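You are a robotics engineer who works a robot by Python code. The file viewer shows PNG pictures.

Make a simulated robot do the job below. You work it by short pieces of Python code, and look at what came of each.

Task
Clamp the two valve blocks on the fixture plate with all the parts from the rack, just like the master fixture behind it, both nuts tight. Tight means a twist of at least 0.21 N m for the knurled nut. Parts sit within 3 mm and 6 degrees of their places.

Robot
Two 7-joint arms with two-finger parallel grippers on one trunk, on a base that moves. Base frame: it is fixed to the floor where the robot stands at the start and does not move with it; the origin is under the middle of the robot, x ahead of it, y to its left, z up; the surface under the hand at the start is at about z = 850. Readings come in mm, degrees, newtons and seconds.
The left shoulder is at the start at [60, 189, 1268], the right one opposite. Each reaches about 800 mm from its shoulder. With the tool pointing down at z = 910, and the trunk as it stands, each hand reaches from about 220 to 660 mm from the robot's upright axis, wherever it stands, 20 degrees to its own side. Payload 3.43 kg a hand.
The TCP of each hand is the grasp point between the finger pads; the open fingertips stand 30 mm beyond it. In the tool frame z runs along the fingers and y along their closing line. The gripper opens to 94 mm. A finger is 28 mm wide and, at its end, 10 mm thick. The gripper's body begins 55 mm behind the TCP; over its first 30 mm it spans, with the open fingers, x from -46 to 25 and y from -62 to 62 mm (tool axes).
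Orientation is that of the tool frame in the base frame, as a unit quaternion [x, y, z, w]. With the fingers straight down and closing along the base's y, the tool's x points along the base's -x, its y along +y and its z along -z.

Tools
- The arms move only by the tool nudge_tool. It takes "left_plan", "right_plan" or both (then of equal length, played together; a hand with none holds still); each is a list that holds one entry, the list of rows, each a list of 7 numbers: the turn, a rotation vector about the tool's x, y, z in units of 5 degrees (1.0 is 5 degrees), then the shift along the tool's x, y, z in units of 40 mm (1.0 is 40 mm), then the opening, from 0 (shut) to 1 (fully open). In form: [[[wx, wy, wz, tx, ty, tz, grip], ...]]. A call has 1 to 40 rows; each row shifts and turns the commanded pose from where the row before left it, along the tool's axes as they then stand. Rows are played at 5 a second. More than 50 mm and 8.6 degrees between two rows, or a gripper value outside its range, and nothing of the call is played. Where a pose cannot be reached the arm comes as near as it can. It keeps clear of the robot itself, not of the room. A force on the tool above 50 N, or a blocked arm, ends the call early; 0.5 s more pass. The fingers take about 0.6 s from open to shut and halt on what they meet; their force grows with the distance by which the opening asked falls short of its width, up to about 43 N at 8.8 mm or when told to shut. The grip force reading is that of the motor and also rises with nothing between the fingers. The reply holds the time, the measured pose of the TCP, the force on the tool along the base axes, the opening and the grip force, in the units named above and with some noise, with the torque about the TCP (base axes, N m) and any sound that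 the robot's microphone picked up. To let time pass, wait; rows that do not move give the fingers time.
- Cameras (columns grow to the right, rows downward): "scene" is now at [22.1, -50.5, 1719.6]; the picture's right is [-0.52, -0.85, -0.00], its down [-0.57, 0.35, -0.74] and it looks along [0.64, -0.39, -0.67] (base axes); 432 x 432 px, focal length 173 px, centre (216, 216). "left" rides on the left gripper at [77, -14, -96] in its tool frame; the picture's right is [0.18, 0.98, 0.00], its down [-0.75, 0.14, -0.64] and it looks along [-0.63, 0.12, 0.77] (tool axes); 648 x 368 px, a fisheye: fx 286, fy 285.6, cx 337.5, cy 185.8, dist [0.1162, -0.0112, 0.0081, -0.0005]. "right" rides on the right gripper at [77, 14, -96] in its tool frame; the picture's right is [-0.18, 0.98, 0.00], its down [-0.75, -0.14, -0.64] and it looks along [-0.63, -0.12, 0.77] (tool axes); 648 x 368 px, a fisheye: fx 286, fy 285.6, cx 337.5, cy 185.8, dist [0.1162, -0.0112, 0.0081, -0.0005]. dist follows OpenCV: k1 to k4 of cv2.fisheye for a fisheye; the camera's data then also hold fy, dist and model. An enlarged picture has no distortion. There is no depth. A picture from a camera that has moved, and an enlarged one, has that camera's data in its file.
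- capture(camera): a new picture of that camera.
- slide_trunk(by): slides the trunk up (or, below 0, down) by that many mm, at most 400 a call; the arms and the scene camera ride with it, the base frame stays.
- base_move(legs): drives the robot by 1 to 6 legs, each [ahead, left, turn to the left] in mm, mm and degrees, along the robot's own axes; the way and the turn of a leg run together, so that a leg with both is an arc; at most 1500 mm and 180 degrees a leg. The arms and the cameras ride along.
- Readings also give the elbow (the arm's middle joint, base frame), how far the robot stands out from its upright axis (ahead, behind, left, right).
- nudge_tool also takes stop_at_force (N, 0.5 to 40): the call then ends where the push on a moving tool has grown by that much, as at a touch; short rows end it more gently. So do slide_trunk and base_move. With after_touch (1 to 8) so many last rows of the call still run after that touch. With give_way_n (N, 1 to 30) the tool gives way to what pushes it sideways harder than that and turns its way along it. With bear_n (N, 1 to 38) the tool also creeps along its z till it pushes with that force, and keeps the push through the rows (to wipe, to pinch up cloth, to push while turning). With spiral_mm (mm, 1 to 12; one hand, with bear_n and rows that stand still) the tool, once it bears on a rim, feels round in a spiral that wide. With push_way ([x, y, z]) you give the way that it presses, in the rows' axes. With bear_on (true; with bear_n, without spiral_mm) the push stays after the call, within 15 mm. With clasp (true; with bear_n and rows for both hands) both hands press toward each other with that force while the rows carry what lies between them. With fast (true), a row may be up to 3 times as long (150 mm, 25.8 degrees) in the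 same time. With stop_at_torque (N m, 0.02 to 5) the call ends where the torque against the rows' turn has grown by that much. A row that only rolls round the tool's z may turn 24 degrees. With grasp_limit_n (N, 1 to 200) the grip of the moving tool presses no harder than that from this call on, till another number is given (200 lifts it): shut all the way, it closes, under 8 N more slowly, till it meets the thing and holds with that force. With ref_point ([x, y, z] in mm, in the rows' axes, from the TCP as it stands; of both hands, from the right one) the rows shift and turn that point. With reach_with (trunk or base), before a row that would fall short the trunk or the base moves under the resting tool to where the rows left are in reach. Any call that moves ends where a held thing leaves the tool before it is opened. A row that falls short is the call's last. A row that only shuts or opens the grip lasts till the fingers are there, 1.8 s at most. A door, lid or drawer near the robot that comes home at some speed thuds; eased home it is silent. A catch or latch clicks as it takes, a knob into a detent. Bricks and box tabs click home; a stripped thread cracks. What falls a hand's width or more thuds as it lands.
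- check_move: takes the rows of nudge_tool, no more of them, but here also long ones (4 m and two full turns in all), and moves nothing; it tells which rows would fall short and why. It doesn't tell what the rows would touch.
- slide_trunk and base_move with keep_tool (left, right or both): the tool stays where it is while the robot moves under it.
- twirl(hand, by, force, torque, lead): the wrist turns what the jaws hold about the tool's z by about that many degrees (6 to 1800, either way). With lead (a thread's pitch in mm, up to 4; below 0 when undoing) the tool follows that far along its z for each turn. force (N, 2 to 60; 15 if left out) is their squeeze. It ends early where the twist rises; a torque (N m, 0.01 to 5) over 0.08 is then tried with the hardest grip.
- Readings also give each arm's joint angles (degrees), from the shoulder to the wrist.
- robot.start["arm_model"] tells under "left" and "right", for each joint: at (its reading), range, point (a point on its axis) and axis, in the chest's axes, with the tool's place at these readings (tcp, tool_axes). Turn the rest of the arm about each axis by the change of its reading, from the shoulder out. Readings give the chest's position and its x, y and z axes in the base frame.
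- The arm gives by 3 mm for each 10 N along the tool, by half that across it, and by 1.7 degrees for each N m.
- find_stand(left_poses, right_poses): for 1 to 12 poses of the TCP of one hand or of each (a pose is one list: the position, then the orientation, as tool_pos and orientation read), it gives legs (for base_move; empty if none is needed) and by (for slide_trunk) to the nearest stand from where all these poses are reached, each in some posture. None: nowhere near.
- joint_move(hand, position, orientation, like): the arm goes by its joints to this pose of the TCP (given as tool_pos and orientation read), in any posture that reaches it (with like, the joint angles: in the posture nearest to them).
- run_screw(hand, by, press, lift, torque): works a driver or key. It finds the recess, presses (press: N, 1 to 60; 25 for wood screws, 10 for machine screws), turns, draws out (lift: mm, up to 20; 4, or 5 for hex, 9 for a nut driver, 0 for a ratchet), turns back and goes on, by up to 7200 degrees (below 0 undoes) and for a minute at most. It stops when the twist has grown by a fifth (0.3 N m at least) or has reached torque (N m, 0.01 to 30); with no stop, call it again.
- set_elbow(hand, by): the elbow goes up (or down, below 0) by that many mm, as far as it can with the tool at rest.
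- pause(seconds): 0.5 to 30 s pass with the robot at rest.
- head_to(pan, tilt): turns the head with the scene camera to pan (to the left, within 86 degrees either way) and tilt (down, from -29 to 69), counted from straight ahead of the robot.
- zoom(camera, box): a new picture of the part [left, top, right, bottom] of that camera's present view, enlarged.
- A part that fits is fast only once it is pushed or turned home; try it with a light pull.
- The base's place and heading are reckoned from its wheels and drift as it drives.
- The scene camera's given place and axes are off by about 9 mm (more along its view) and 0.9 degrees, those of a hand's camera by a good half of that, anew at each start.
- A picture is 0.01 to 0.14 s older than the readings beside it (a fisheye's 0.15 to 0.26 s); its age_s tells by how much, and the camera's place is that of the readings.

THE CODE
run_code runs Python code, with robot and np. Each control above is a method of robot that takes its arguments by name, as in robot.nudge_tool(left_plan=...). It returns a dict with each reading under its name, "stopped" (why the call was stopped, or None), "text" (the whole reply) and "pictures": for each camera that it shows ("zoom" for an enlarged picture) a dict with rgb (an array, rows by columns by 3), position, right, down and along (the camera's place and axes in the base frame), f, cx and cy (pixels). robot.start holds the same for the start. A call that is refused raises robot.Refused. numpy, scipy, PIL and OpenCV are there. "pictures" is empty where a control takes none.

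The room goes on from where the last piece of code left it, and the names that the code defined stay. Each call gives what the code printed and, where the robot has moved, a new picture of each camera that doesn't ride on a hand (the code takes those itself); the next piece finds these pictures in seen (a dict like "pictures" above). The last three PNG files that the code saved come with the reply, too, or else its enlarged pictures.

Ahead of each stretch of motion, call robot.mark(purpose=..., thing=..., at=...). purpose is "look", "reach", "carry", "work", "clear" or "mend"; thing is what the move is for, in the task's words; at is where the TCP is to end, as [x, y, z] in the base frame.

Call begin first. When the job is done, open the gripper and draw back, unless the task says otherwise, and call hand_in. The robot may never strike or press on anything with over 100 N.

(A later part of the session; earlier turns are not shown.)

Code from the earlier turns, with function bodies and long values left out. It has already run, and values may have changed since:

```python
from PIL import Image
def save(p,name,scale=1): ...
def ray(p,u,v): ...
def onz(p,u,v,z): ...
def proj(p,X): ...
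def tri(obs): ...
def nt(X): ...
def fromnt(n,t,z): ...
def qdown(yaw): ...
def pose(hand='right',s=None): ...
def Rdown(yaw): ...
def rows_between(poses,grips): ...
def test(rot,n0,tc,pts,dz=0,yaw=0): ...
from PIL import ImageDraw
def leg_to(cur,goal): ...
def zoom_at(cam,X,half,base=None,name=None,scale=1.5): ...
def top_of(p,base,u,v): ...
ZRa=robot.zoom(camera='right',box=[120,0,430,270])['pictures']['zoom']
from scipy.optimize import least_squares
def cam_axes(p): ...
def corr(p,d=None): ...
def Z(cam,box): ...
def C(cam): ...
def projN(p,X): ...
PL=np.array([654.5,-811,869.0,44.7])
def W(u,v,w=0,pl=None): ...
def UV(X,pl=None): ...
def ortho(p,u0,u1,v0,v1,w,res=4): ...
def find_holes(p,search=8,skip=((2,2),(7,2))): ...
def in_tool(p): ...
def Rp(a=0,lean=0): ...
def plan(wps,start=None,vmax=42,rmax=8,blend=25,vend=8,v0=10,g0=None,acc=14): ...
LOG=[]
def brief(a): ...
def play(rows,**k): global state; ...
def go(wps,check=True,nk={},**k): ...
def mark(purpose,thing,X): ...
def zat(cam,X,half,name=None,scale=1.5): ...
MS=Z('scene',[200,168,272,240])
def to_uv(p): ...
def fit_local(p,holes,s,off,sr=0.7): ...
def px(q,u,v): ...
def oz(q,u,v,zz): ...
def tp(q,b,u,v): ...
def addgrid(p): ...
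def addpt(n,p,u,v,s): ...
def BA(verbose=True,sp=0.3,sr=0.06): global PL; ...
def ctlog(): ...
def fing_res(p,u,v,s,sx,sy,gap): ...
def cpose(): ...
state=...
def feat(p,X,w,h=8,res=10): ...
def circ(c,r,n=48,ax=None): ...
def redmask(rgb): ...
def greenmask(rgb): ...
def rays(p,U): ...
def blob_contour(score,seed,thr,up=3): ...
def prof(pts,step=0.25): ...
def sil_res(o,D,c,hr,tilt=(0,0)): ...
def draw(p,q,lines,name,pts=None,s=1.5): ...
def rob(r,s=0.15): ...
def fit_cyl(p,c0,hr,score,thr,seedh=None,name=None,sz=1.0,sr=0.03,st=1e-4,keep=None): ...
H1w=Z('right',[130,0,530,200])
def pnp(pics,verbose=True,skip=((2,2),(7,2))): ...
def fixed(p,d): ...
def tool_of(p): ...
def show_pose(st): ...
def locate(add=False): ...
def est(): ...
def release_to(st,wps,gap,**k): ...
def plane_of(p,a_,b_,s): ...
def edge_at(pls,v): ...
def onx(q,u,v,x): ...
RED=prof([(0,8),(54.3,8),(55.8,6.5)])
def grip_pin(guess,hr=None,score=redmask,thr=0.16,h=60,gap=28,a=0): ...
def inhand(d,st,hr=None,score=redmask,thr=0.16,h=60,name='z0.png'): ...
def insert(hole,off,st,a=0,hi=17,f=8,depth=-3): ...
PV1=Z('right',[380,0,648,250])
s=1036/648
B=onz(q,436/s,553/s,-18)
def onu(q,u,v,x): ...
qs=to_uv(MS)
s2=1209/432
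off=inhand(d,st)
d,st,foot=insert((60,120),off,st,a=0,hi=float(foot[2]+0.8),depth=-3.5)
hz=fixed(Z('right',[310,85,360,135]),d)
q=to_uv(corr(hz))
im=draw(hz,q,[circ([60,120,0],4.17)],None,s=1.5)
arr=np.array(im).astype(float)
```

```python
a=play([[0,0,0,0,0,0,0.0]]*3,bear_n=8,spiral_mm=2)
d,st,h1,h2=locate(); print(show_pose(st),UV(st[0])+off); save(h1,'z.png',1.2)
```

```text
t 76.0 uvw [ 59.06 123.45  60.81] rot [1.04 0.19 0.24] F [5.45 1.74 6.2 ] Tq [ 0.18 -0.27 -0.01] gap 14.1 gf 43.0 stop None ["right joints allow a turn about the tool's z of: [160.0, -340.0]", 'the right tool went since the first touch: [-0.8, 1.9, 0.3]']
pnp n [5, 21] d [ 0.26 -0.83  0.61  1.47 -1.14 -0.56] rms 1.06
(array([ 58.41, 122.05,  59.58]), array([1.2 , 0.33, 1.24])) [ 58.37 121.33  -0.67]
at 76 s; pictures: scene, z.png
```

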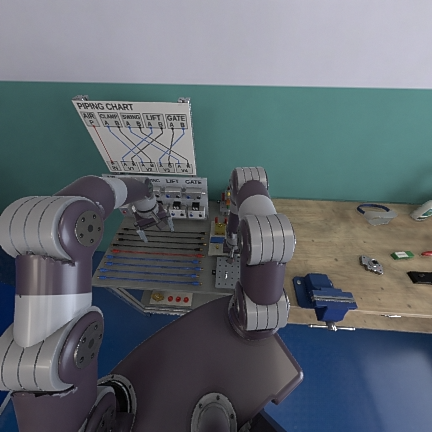

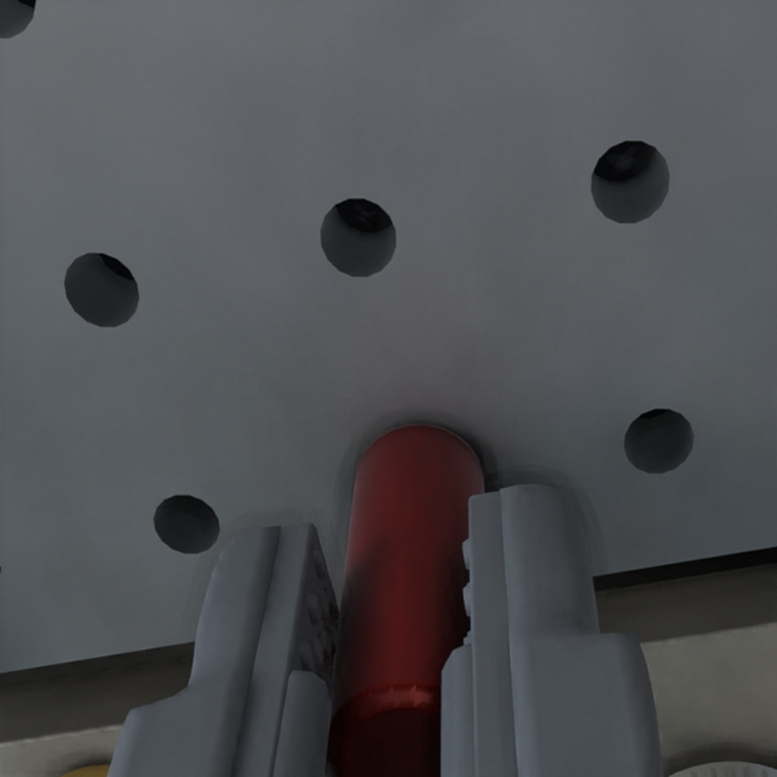

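```python
st=est(); tu=UV(st[0])
mark('reach','red stop pin',W(21,357,59))
a=release_to(st,[(W(tu[0],tu[1],112),None,32),(W(21,356.5,100),Rp(0),34)],28,blend=20,rmax=8.4)
for u,v in [(78,890),(868,805),(968,955),(28,970)]: print(onx(corr(in_tool(H1w)),u/1.5,v/1.5,25))
PV2=Z('right',[380,0,648,300]); save(PV2,'p1.png',1.6)
SV=zat('scene',W(-20,400,100),36,'z2.png',2)
```

```text
t 78.9 uvw [ 18.5  355.93  96.51] rot [-0.33  0.48  0.13] F [ 0.43  0.28 -0.2 ] Tq [-0.02 -0.01  0.01] gap 33.1 gf 0.0 stop None ["right joints allow a turn about the tool's z of: [160.0, -180.0]"]
[ 25.   -45.74 -56.99]
[ 25.    46.64 -57.04]
[ 25.    46.98 -72.8 ]
[ 25.   -45.37 -66.71]
at 79 s; pictures: scene, p1.png, z2.png
```

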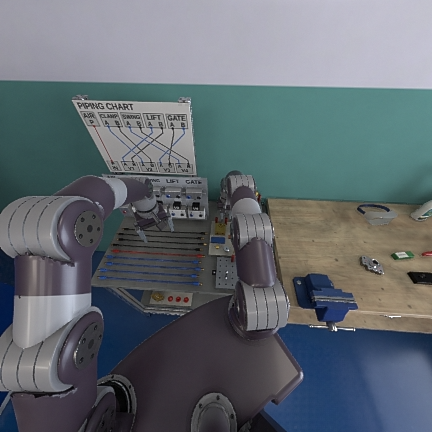

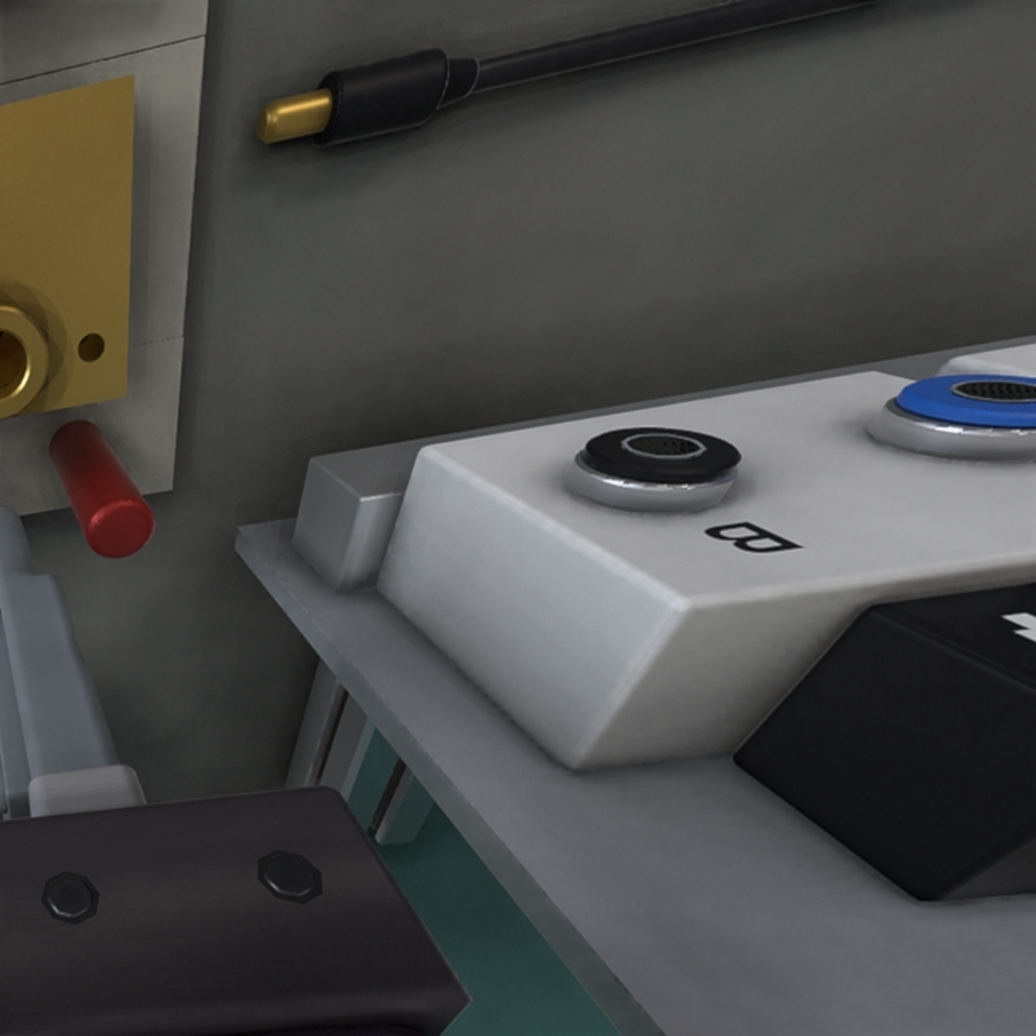

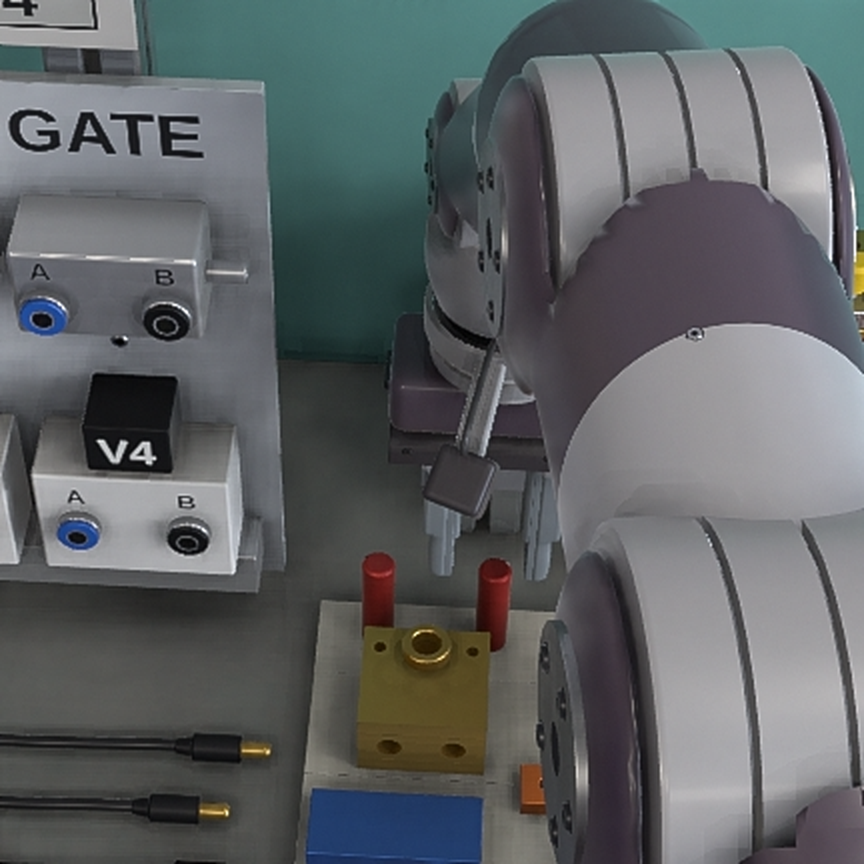

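```python
def redmask(rgb):
    f=rgb.astype(float); R_,G_,B_=f[...,0],f[...,1],f[...,2]
    return (R_-0.5*(G_+np.minimum(B_,G_+10))-2.5*np.maximum(G_-B_-4,0))/(f.sum(2)/3+15)
G2,st=grip_pin(np.array([20.5,357,-0.5]),score=redmask)
assert 12<state['right_finger_gap']<17
st=est(); u0=UV(st[0])
mark('carry','red stop pin',W(30,120,60))
a=go([(W(u0[0],u0[1],138),None,0),(W(26,135,128),Rp(-82),0),(W(28,121.5,84),Rp(-90),0)],start=st,blend=30,v0=7,acc=12,rmax=8.4)
d,st,h1,h2=locate(True); print(show_pose(st)); off=inhand(d,st,score=redmask); save(h2,'z2.png',1.5)
```

```text
pin [ 21.68 360.83  -3.03] 0.068 0.97 tcp [ 18.35 355.9   95.55]
t 80.6 uvw [ 22.42 362.06  56.91] rot [-0.04 -0.51  0.09] F [-0.14  0.71  0.8 ] Tq [-0.02  0.06  0.01] gap 14.7 gf 43.3 stop None ["right joints allow a turn about the tool's z of: [160.0, -180.0]"]
t 84.3 uvw [ 32.31 117.36  87.01] rot [-0.28  0.02 89.83] F [-0.28 -0.42  0.3 ] Tq [ 0.02 -0.01  0.01] gap 14.7 gf 42.9 stop None ["right joints allow a turn about the tool's z of: [70.0, -360.0]"]
pnp n [4, 14] d [-0.15 -0.01 -0.01 -1.86 -1.3   0.09] rms 0.59
(array([ 31.79, 116.04,  85.68]), array([ 0.  ,  0.03, 89.73]))
held [ 28.67 116.06  26.63] off [ -3.12   0.03 -59.05] 0.644 0.4
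at 84 s; pictures: scene, z0.png, z2.png
```

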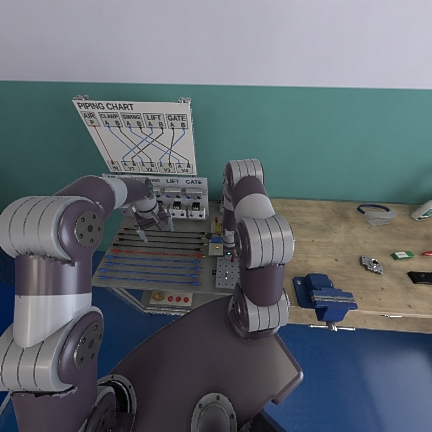

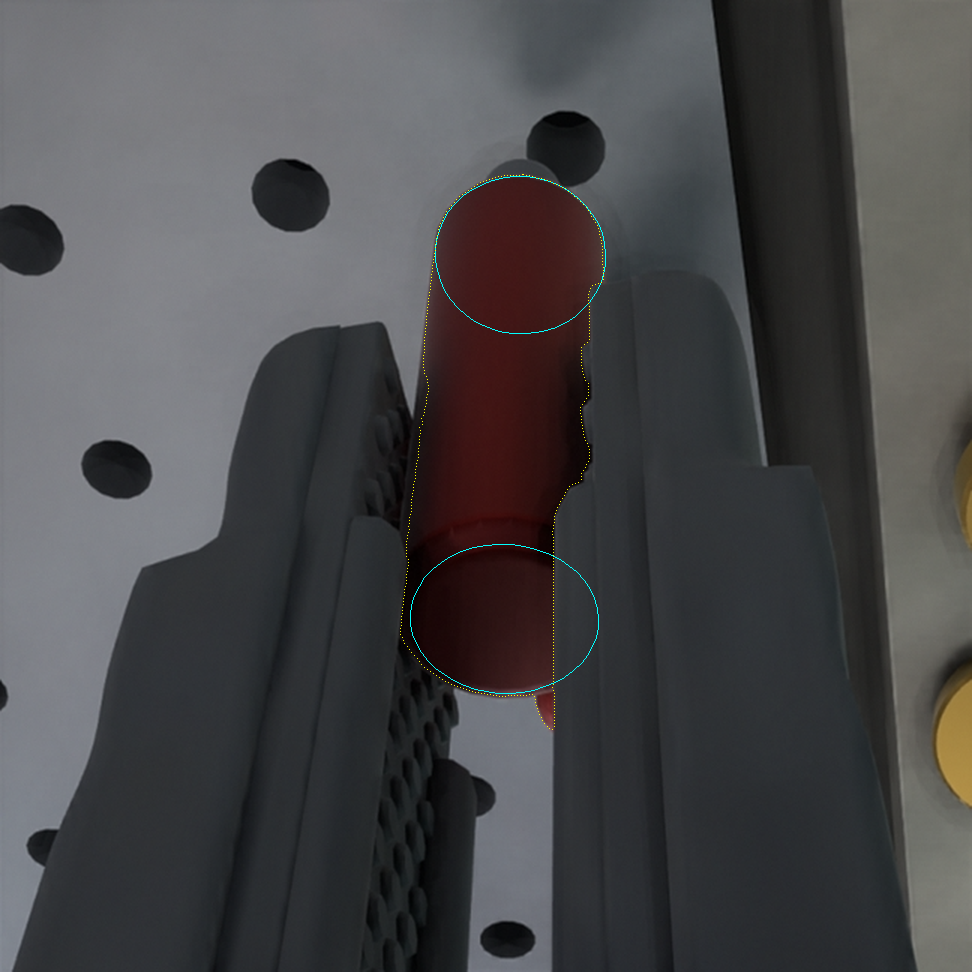

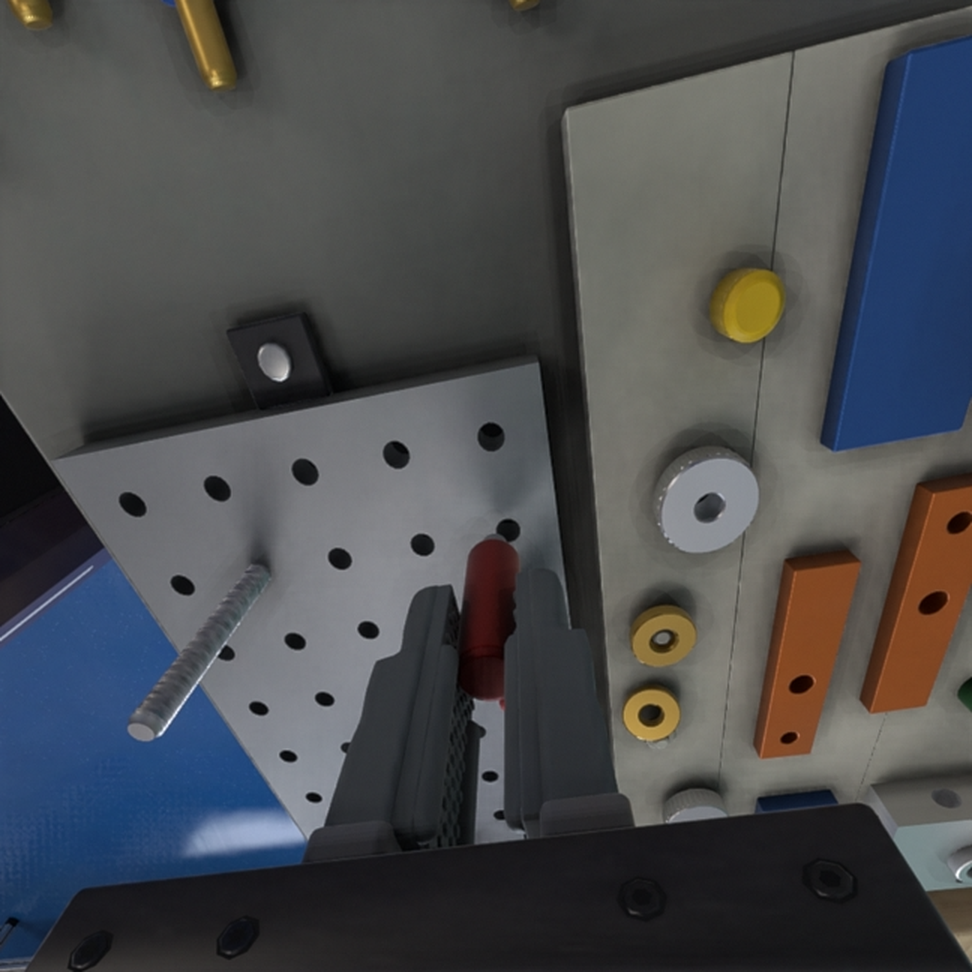

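```python
def redmask0(rgb):
    f=rgb.astype(float); return (f[...,0]-0.5*(f[...,1]+f[...,2]))/(f.sum(2)/3+15)
def redmask(rgb):
    f=rgb.astype(float); return redmask0(rgb)-2.5*np.maximum(f[...,1]-f[...,2]-12,0)/(f.sum(2)/3+15)
off=inhand(d,st,score=redmask)
def wiggle_rows(dxy,r=0.7,n=6,g=0.0):
    pts=[np.zeros(2),dxy,dxy]+[dxy+r*np.array([np.cos(t),np.sin(t)]) for t in np.linspace(0,2*np.pi,n,endpoint=False)]+[dxy,dxy]
    return [[0,0,0,float((b-a_)[0]/40),float((b-a_)[1]/40),0,g] for a_,b in zip(pts[:-1],pts[1:])]
def insert2(hole,off,st,a=0,hi=15):
    ot=st[1].inv().apply(W(*off)-W(0,0,0)); R_=Rp(a); ow=R_.apply(ot)
    play(plan([(W(hole[0],hole[1],hi)-ow,R_,0)],start=st,vmax=7,v0=5,vend=3,acc=3),stop_at_force=6)
    d,st,h1,h2=locate(); foot=UV(st[0]+st[1].apply(ot)); print('foot at',foot)
    e=st[1].inv().apply(W(hole[0],hole[1],0)-W(foot[0],foot[1],0))
    assert np.linalg.norm(e)<3
    play(wiggle_rows(e[:2]),bear_n=5)
    d,st,h1,h2=locate(); foot=UV(st[0]+st[1].apply(ot)); print('foot at',foot); save(h1,'z.png',1.2)
    return d,st,foot
d,st,foot=insert2((30,120),off,st,a=-90)
```

```text
held [ 28.66 116.06  26.64] off [ -3.13   0.02 -59.04] 0.666 0.41
t 85.4 uvw [ 32.76 123.01  73.31] rot [ 0.28 -0.02 90.04] F [-0.99 -0.14 -0.6 ] Tq [-0.01  0.01  0.02] gap 14.7 gf 42.9 stop None ["right joints allow a turn about the tool's z of: [70.0, -360.0]"]
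pnp n [3, 14] d [-0.25 -0.04  0.03 -3.13 -1.34  0.62] rms 0.67
foot at [ 29.76 120.08  14.18]
t 87.7 uvw [ 33.18 122.87  59.61] rot [ 0.45 -0.09 90.04] F [ 1.84 -0.15 -0.8 ] Tq [ 0.01 -0.12  0.01] gap 14.7 gf 42.3 stop None ["right joints allow a turn about the tool's z of: [230.0, -360.0]"]
pnp n [3, 14] d [-0.17  0.02 -0.03 -2.58  0.73 -0.97] rms 0.58
foot at [ 30.58 119.88   1.35]
at 88 s; pictures: scene, z0.png, z.png
```

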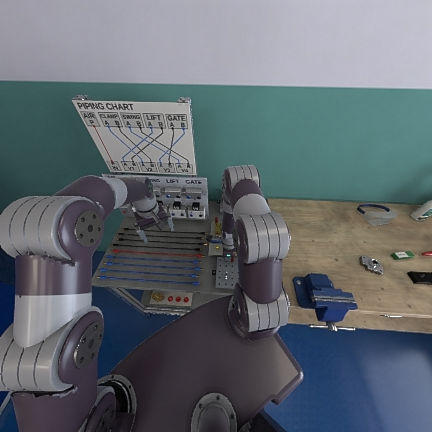

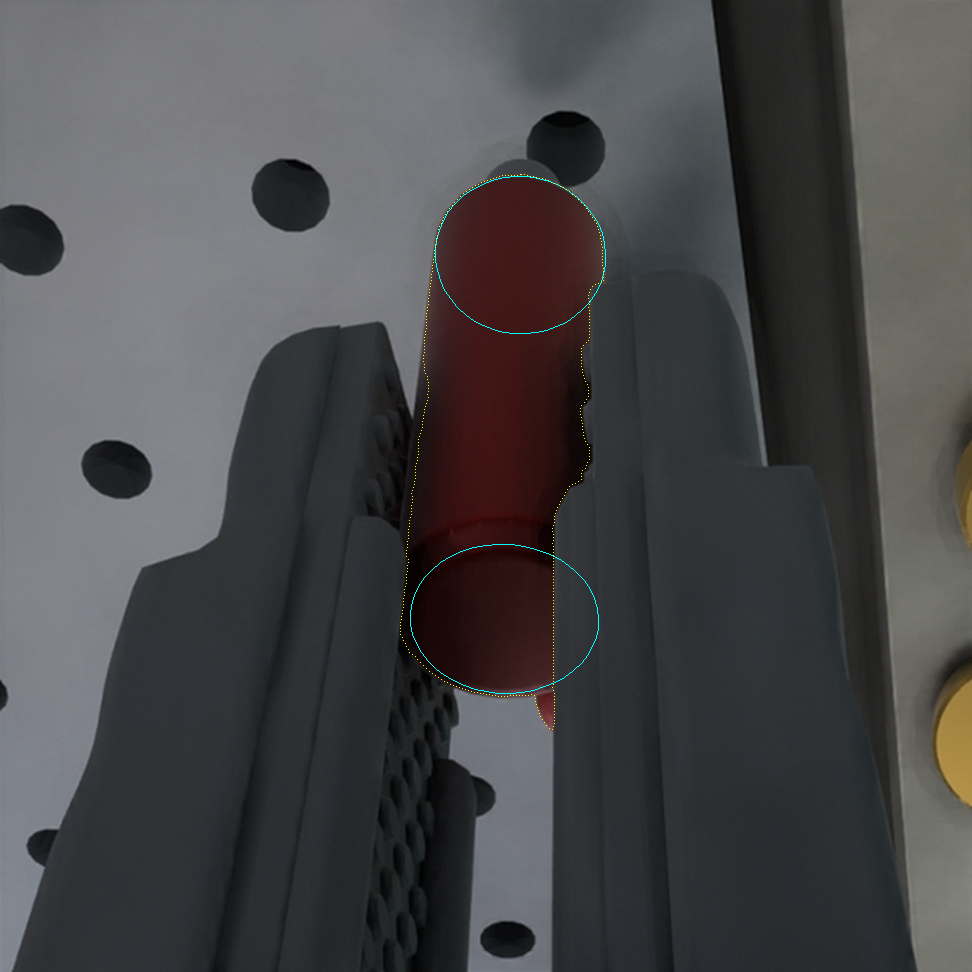

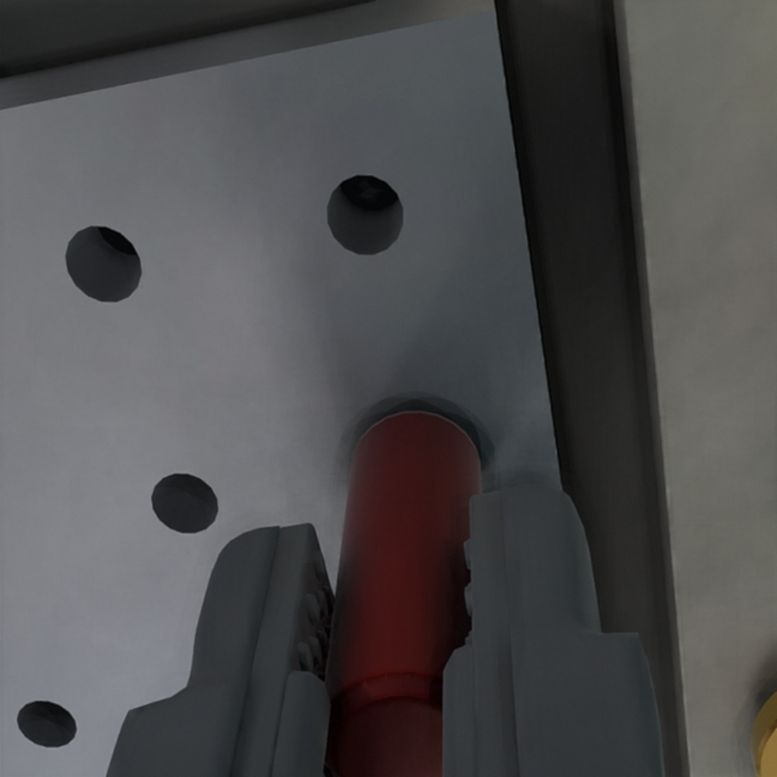

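```python
addgrid(h2)
print([ (l['clock'],l['robot x, y, heading']) for l in LOG[::3]])
PLold=PL.copy()
BA(sp=0.8,sr=0.1)
```

```text
[(15.7, [398.8, -1019.1, 79.1]), (22.8, [398.8, -1019.1, 79.1]), (28.4, [398.8, -1019.1, 79.1]), (35.4, [398.9, -1019.1, 79.1]), (43.9, [398.8, -1019.1, 79.1]), (52.2, [398.8, -1019.1, 79.1]), (57.8, [398.8, -1019.1, 79.1]), (80.6, [398.8, -1019.1, 79.1]), (87.7, [398.8, -1019.1, 79.1])]
cal [-0.07  0.45 -0.28  3.25 -1.46  1.8 ] +- [0.06 0.09 0.09 0.26 0.24 0.71] 
PL [ 649.91 -809.78  866.59   45.28] +- [0.43 0.53 0.73 0.11] dy 0.95 rms 0.35
[[ 0.03  0.04 -0.03  0.06 -0.17 -0.04]
 [-0.07  0.03 -0.    1.21  1.97  0.98]
 [ 0.    0.05 -0.06  0.15  0.48 -1.67]
 [-0.02  0.    0.    0.15 -0.74 -0.46]
 [ 0.01 -0.   -0.03 -0.53 -0.46  1.01]
 [ 0.02 -0.12  0.03 -1.52  0.98  0.2 ]
 [-0.   -0.01  0.03 -0.53 -1.08 -0.15]
 [ 0.01 -0.02 -0.01 -0.1  -0.98  0.97]
 [ 0.01 -0.01 -0.   -0.72  0.54 -1.01]]
green1 [ 77.28 305.81  50.36]
bboss [-10.38 317.08  41.27]
sboss [221.9  316.55  29.85]
bh1 [ 11.43 319.24  35.16]
bh2 [-32.8  319.26  35.51]
sh1 [242.96 318.76  23.99]
sh2 [198.87 318.76  23.85]
strapB [ 79.38 265.79   7.44]
green2 [133.46 305.91  37.75]
strapB2 [ 49.3  265.03   7.61]
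w1 [ 76.93 170.3    9.13]
w2 [116.87 164.94   8.1 ]
nut1 [ 28.01 182.32  14.78]
strapA [109.99 224.77   8.23]
strapA2 [139.94 224.28   8.24]
at 88 s; pictures: none, as the robot has not moved
```

```python
st=est(); tu=UV(st[0])
mark('reach','red stop pin',W(-35,357,59))
a=release_to(st,[(W(tu[0],tu[1],114),None,32),(W(-25,290,110),Rp(-3),34),(W(-34.5,356.5,100),Rp(0),34)],28,blend=25,rmax=8.4)
G=Z('right',[250,40,400,190]); print(fit_cyl(G,[-35,357,0],RED,redmask,0.16,sz=1.5,name='z.png'),show_pose(cpose()))
```

```text
t 91.8 uvw [-34.17 356.39  99.91] rot [-0.11 -0.04 -0.11] F [-1.2  -0.49 -0.2 ] Tq [0.02 0.02 0.  ] gap 33.9 gf 0.0 stop None ["right joints allow a turn about the tool's z of: [160.0, -180.0]"]
(array([-34.12, 359.03,  -1.64,   0.01,   0.  ,  -0.  ]), 0.09, 0.99) (array([-33.76, 356.62, 100.38]), array([-0.16, -0.08, -0.15]))
at 92 s; pictures: scene, z.png
```

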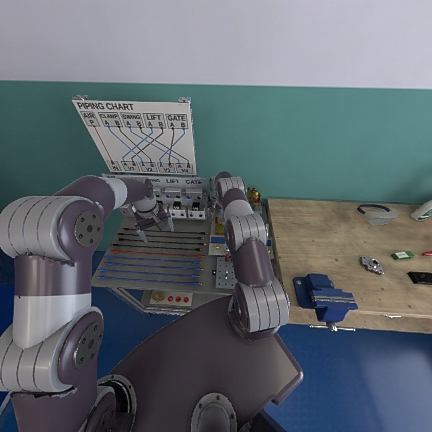

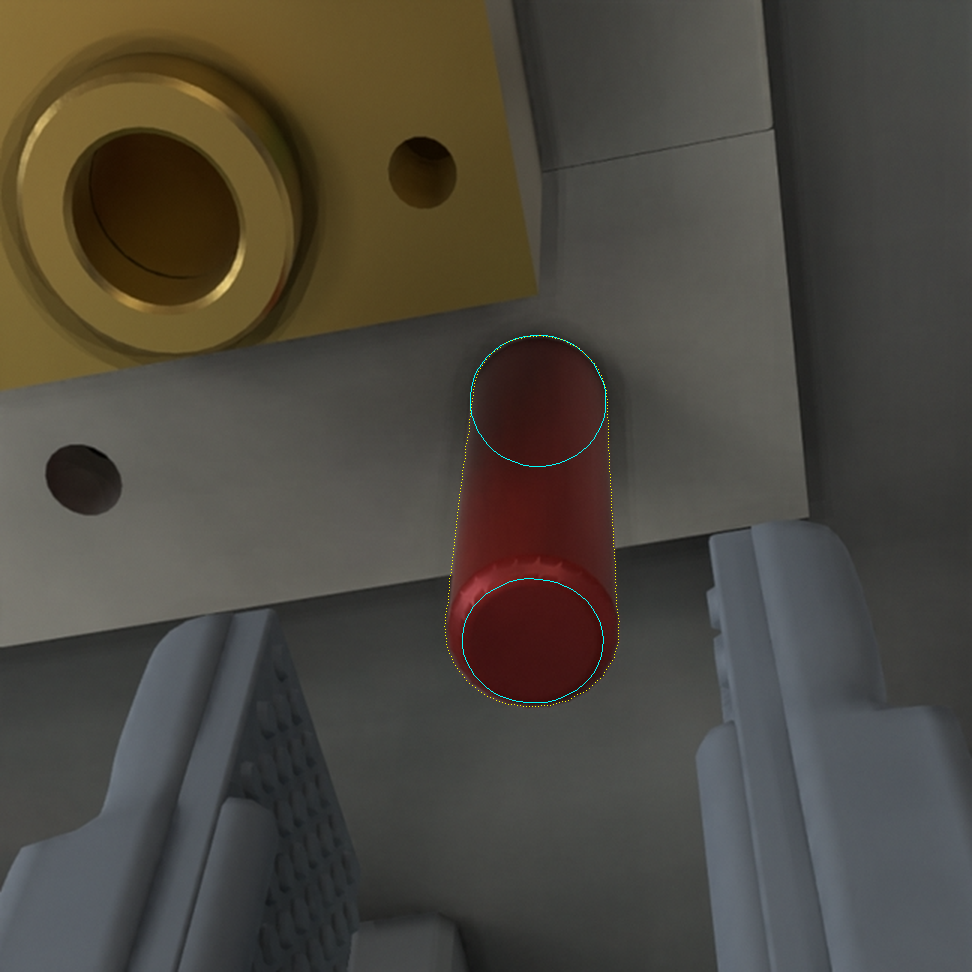

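```python
G2,st=grip_pin(np.array([-34.5,358,-0.5]),score=redmask)
assert 12<state['right_finger_gap']<17
st=est(); u0=UV(st[0])
mark('carry','red stop pin',W(0,60,60))
a=go([(W(u0[0],u0[1],136),None,0),(W(-4,80,128),None,0),(W(-0.5,61.5,82),Rp(0),0)],start=st,blend=30,v0=7,acc=12,rmax=8.4)
d,st,h1,h2=locate(True); print(show_pose(st)); off=inhand(d,st,score=redmask); save(h2,'z2.png',1.5)
```

```text
pin [-34.11 359.11  -1.76] 0.096 0.99 tcp [-33.76 356.62 100.38]
t 93.6 uvw [-35.08 358.44  57.91] rot [-0.15  0.06  0.25] F [ 0.91 -1.49 -0.4 ] Tq [-0.   -0.03 -0.03] gap 14.8 gf 42.9 stop None ["right joints allow a turn about the tool's z of: [150.0, -180.0]"]
t 96.9 uvw [-1.4  60.23 83.71] rot [ 0.    0.   -0.15] F [ 0.21  0.49 -0.5 ] Tq [ 0.03 -0.    0.  ] gap 14.7 gf 43.7 stop None ["right joints allow a turn about the tool's z of: [150.0, -350.0]"]
pnp n [3, 22] d [-0.01  0.02 -0.11  0.64 -0.95 -1.2 ] rms 0.41
(array([-1.32, 58.34, 83.66]), array([ 0.03, -0.03, -0.29]))
held [-1.05 57.05 23.28] off [  0.27  -1.29 -60.39] 0.581 0.45
at 97 s; pictures: scene, z0.png, z2.png
```

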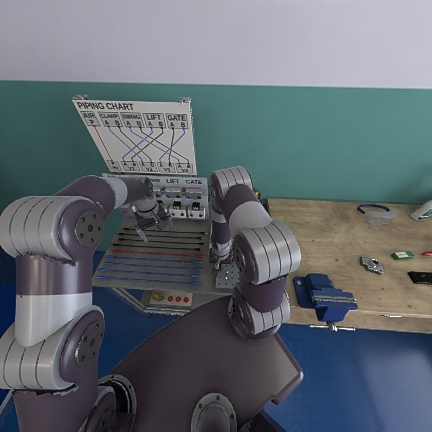

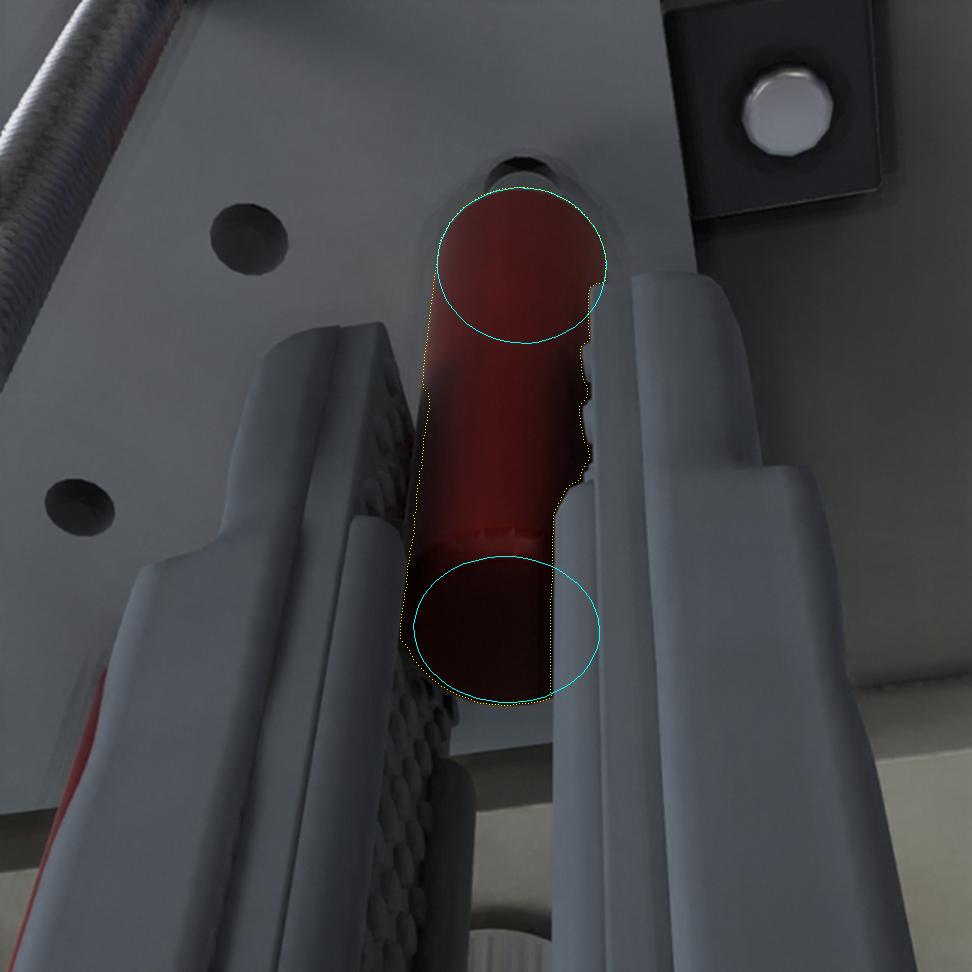

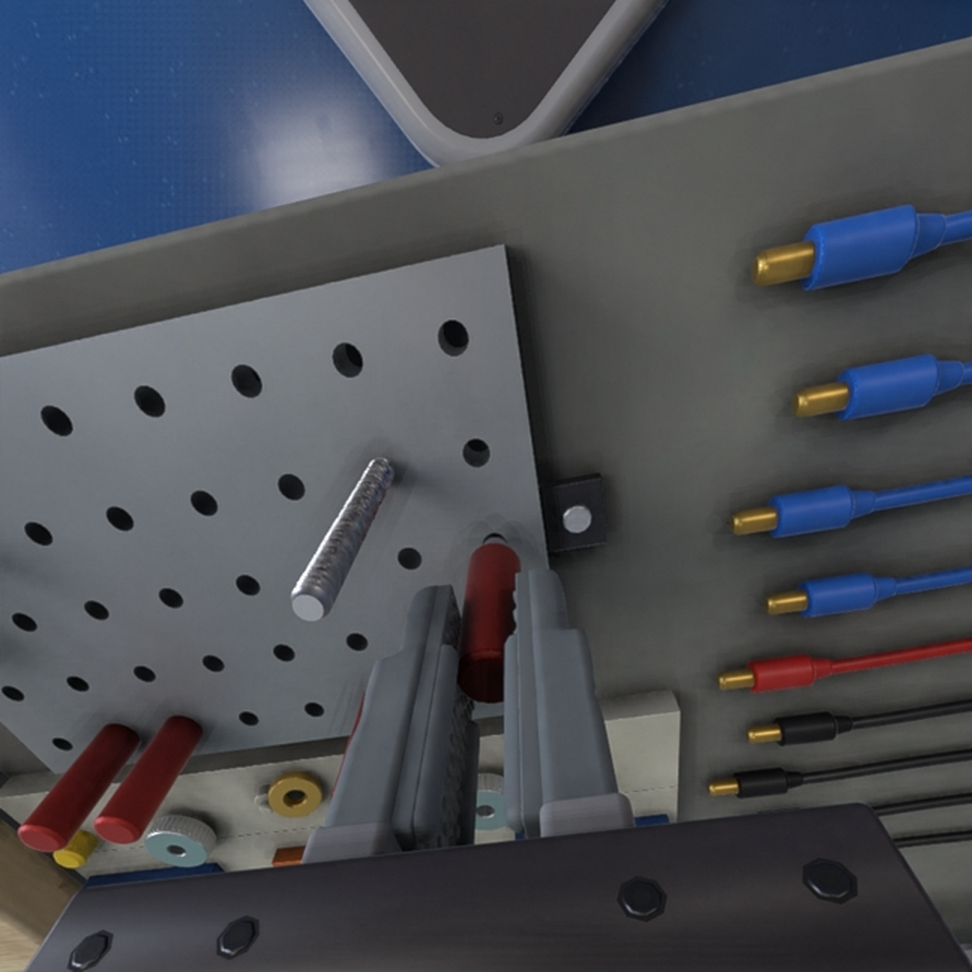

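```python
d,st,foot=insert2((0,60),off,st,a=0)
def grid_img(p,u0,u1,v0,v1,w,res,name=None,step=10,gain=1.3):
    im=Image.fromarray(np.clip(ortho(p,u0,u1,v0,v1,w,res)*gain,0,255).astype(np.uint8)); dr=ImageDraw.Draw(im)
    for u in np.arange(np.ceil(u0/step)*step,u1,step):
        dr.text(((u-u0)*res+2,2),'%d'%u,fill='yellow')
        for v in np.arange(np.ceil(v0/step)*step,v1,step):
            x,y=(u-u0)*res,(v1-v)*res; dr.line([x-2,y,x+2,y],fill='cyan'); dr.line([x,y-2,x,y+2],fill='cyan')
    for v in np.arange(np.ceil(v0/step)*step,v1,step): dr.text((2,(v1-v)*res-10),'%d'%v,fill='yellow')
    if name: im.save(name)
    return im
grid_img(ZRa,-70,290,140,380,7.5,4,'o.png')
```

```text
t 97.9 uvw [ 0.45 62.62 74.91] rot [0.11 0.04 0.25] F [-0.92  0.08  0.9 ] Tq [ 0.01 -0.    0.01] gap 14.7 gf 42.9 stop None ["right joints allow a turn about the tool's z of: [310.0, -350.0]"]
pnp n [3, 20] d [-0.1   0.29 -0.35 -0.56 -2.49 -0.26] rms 0.65
foot at [ 0.97 61.04 14.43]
t 100.1 uvw [-1.03 62.84 63.21] rot [ 0.19 -0.17  0.36] F [ 0.92 -0.36 -1.2 ] Tq [ 0.01 -0.06  0.02] gap 14.7 gf 42.5 stop None ["right joints allow a turn about the tool's z of: [150.0, -350.0]"]
pnp n [2, 20] d [-0.1   0.04  0.02 -0.28 -1.51 -2.  ] rms 0.45
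foot at [ 0.17 60.77  2.88]
at 100 s; pictures: scene, z.png, o.png
```

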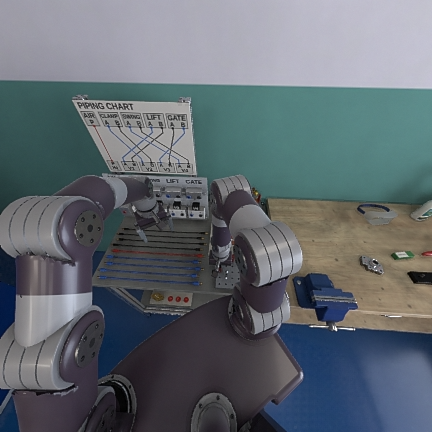

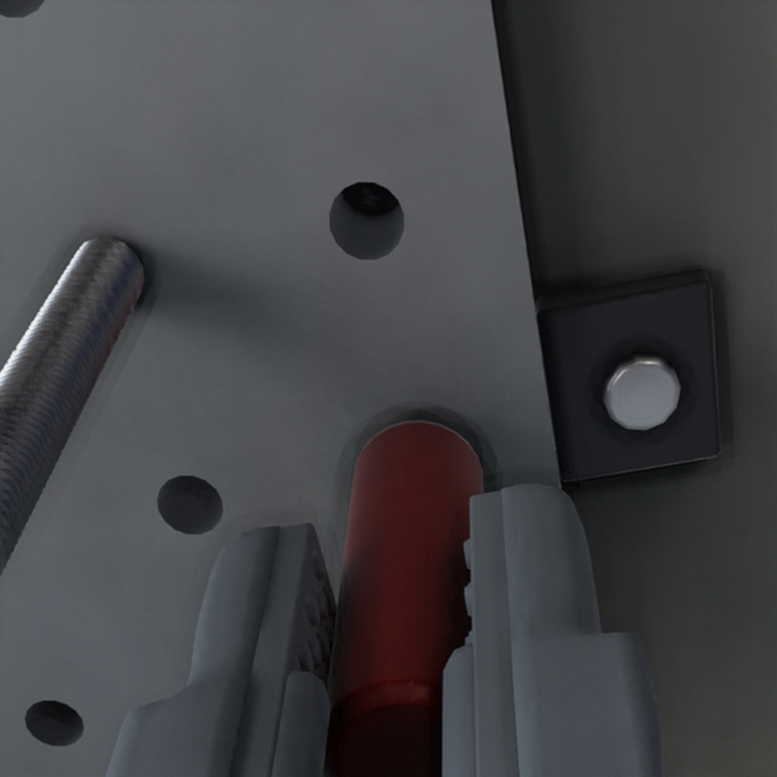

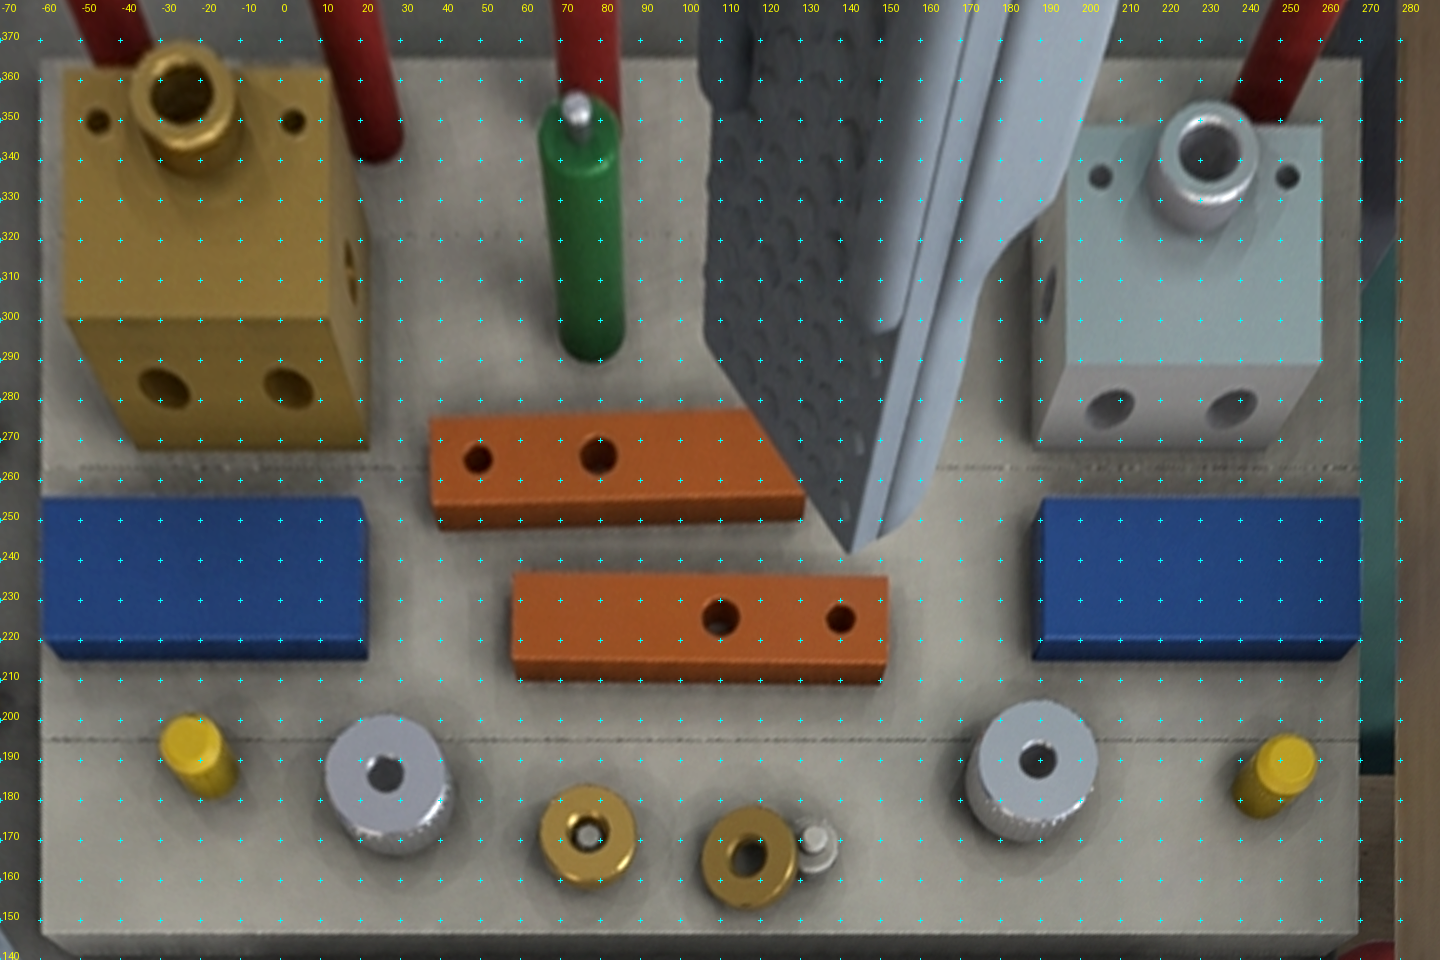

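```python
tu=UV(st[0])
play(plan([(W(tu[0],tu[1],tu[2]-3.5),None,0)],start=st,vmax=3,v0=2,vend=2),stop_at_force=5)
st=est(); tu=UV(st[0])
mark('reach','blue parallel',W(-19.5,236,30))
a=release_to(st,[(W(tu[0],tu[1],112),None,32),(W(-15,180,105),None,84),(W(-19.5,236,62),Rp(0),90)],28,blend=25)
def bluemask(rgb):
    f=rgb.astype(float); return (f[...,2]-f[...,0])/(f.sum(2)/3+15)
def box_corners(x,dims):
    a_=np.radians(x[3]); M=np.array([[np.cos(a_),-np.sin(a_),0],[np.sin(a_),np.cos(a_),0],[0,0,1]])
    return np.array([[i*dims[0]/2,j*dims[1]/2,k*dims[2]] for k in (0,1) for i,j in [(-1,-1),(1,-1),(1,1),(-1,1)]])@M.T+x[:3]
from scipy.spatial import ConvexHull
def fit_box(p,x0,dims,score,thr,name=None,sz=1.0,sd=0.05,seed=None):
    q=to_uv(corr(p)); x0=np.array(x0,float); dims=np.array(dims,float)
    sd_=projN(q,x0[:3]+[0,0,dims[2]] if seed is None else np.array(seed,float))[0]
    U=blob_contour(score(p['rgb']),sd_,thr); mm=np.linalg.norm(q['position']-x0[:3])/q['f']
    def g(x):
        E=ConvexHull(projN(q,box_corners(x,dims+x[4:]))).equations
        return (U@E[:,:2].T+E[:,2]).max(1)*mm
    x=np.r_[x0,0,0,0]
    for s in [2,0.2]:
        x=least_squares(lambda x: np.r_[rob(g(x),s)*(2 if s>1 else 1)/np.sqrt(len(U)/60),(x[2]-x0[2])/sz,x[4:]/sd],x,diff_step=None,x_scale=[1,1,1,1,.1,.1,.1]).x
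    r_=g(x); Cn=box_corners(x,dims+x[4:])
    if name: draw(p,q,[Cn[:4],Cn[4:]],name,U)
    return x,round(float(np.median(np.abs(r_))),3),round(float(np.mean(np.abs(r_)<0.4)),2)
G=Z('right',[190,10,470,250]); print(show_pose(cpose()))
print(fit_box(G,[-19.5,237.5,-1.5,0],[80,36,8],bluemask,0.45,name='z.png',sz=0.5,sd=0.5))
```

```text
t 100.8 uvw [-1.74 62.71 59.81] rot [ 0.34 -0.23  0.36] F [ 1.35  0.49 -0.6 ] Tq [-0.06 -0.09 -0.01] gap 14.7 gf 42.7 stop None ["right joints allow a turn about the tool's z of: [150.0, -350.0]"]
t 103.7 uvw [-21.11 236.61  62.71] rot [ 0.12  0.3  -0.36] F [-0.14  0.57  0.4 ] Tq [0.01 0.03 0.  ] gap 89.9 gf 0.0 stop None ["right joints allow a turn about the tool's z of: [150.0, -180.0]"]
(array([-20.53, 237.55,  63.12]), array([-0.1 ,  0.2 , -0.31]))
(array([-18.19, 240.25,  -1.28,   0.05,   0.64,  -0.5 ,   0.14]), 0.077, 0.79)
at 104 s; pictures: scene, z.png
```

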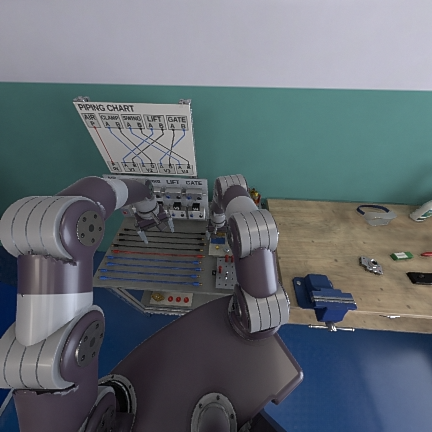

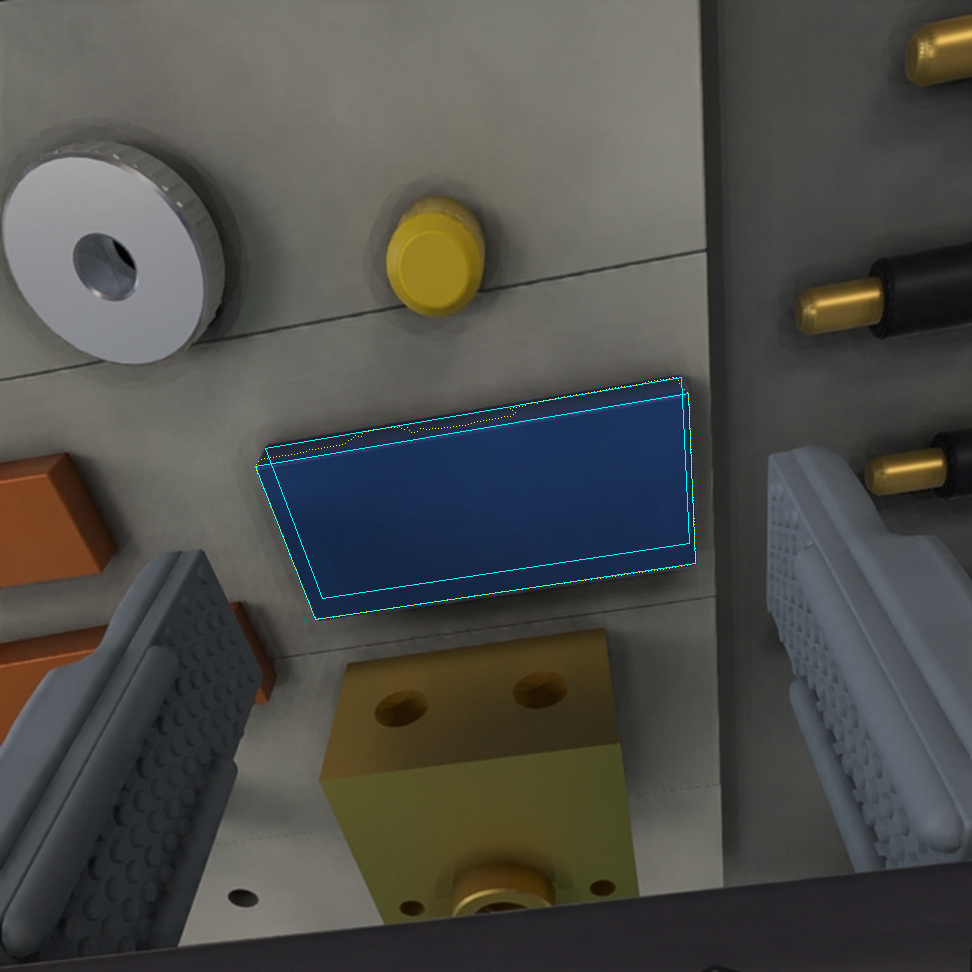

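```python
x,e,ok=fit_box(G,[-19.5,237.5,-1,0],[80,36,8],bluemask,0.35,sz=1.5,sd=0.1); print(x,e,ok)
st=tool_of(G)
rows=plan([(W(x[0],x[1]-2,x[2]+30.6),Rp(x[3]),89)],start=st,vmax=14,v0=8,vend=4,acc=6)+[[0,0,0,0,0,-1/40,89/94.2],[0,0,0,0,0,0,0.0]]
a=play(rows,stop_at_force=6,after_touch=2)
G2=Z('right',[150,40,500,300]); save(G2,'z.png',1.5)
print(show_pose(cpose()),fit_box(G2,[x[0],x[1],x[2],0],[80,36,8],bluemask,0.35,sz=1.5,sd=0.1,name='z.png'))
```

```text
[-18.36 239.51   0.19   0.01   0.1   -0.19  -0.06] 0.075 0.98
t 106.2 uvw [-17.78 236.52  30.41] rot [0.06 0.15 0.25] F [-1.06 -0.63  0.8 ] Tq [-0.04  0.    0.01] gap 79.1 gf 43.0 stop stopped in row 6 (right hand): the force on the tool changed by as much as was asked; the commanded pose now lies on the row's line, as far along as the tool got ["right joints allow a turn about the tool's z of: [150.0, -180.0]", "stopped in row 6 (right hand): the force on the tool changed by as much as was asked; the commanded pose now lies on the row's line, as far along as the tool got"]
(array([-19.55, 237.5 ,  31.35]), array([-0.06,  0.1 ,  0.21])) (array([-19.4 , 240.37,   0.34,  -0.18,   0.04,  -0.08,  -0.03]), 0.058, 0.97)
at 106 s; pictures: scene, z.png
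```

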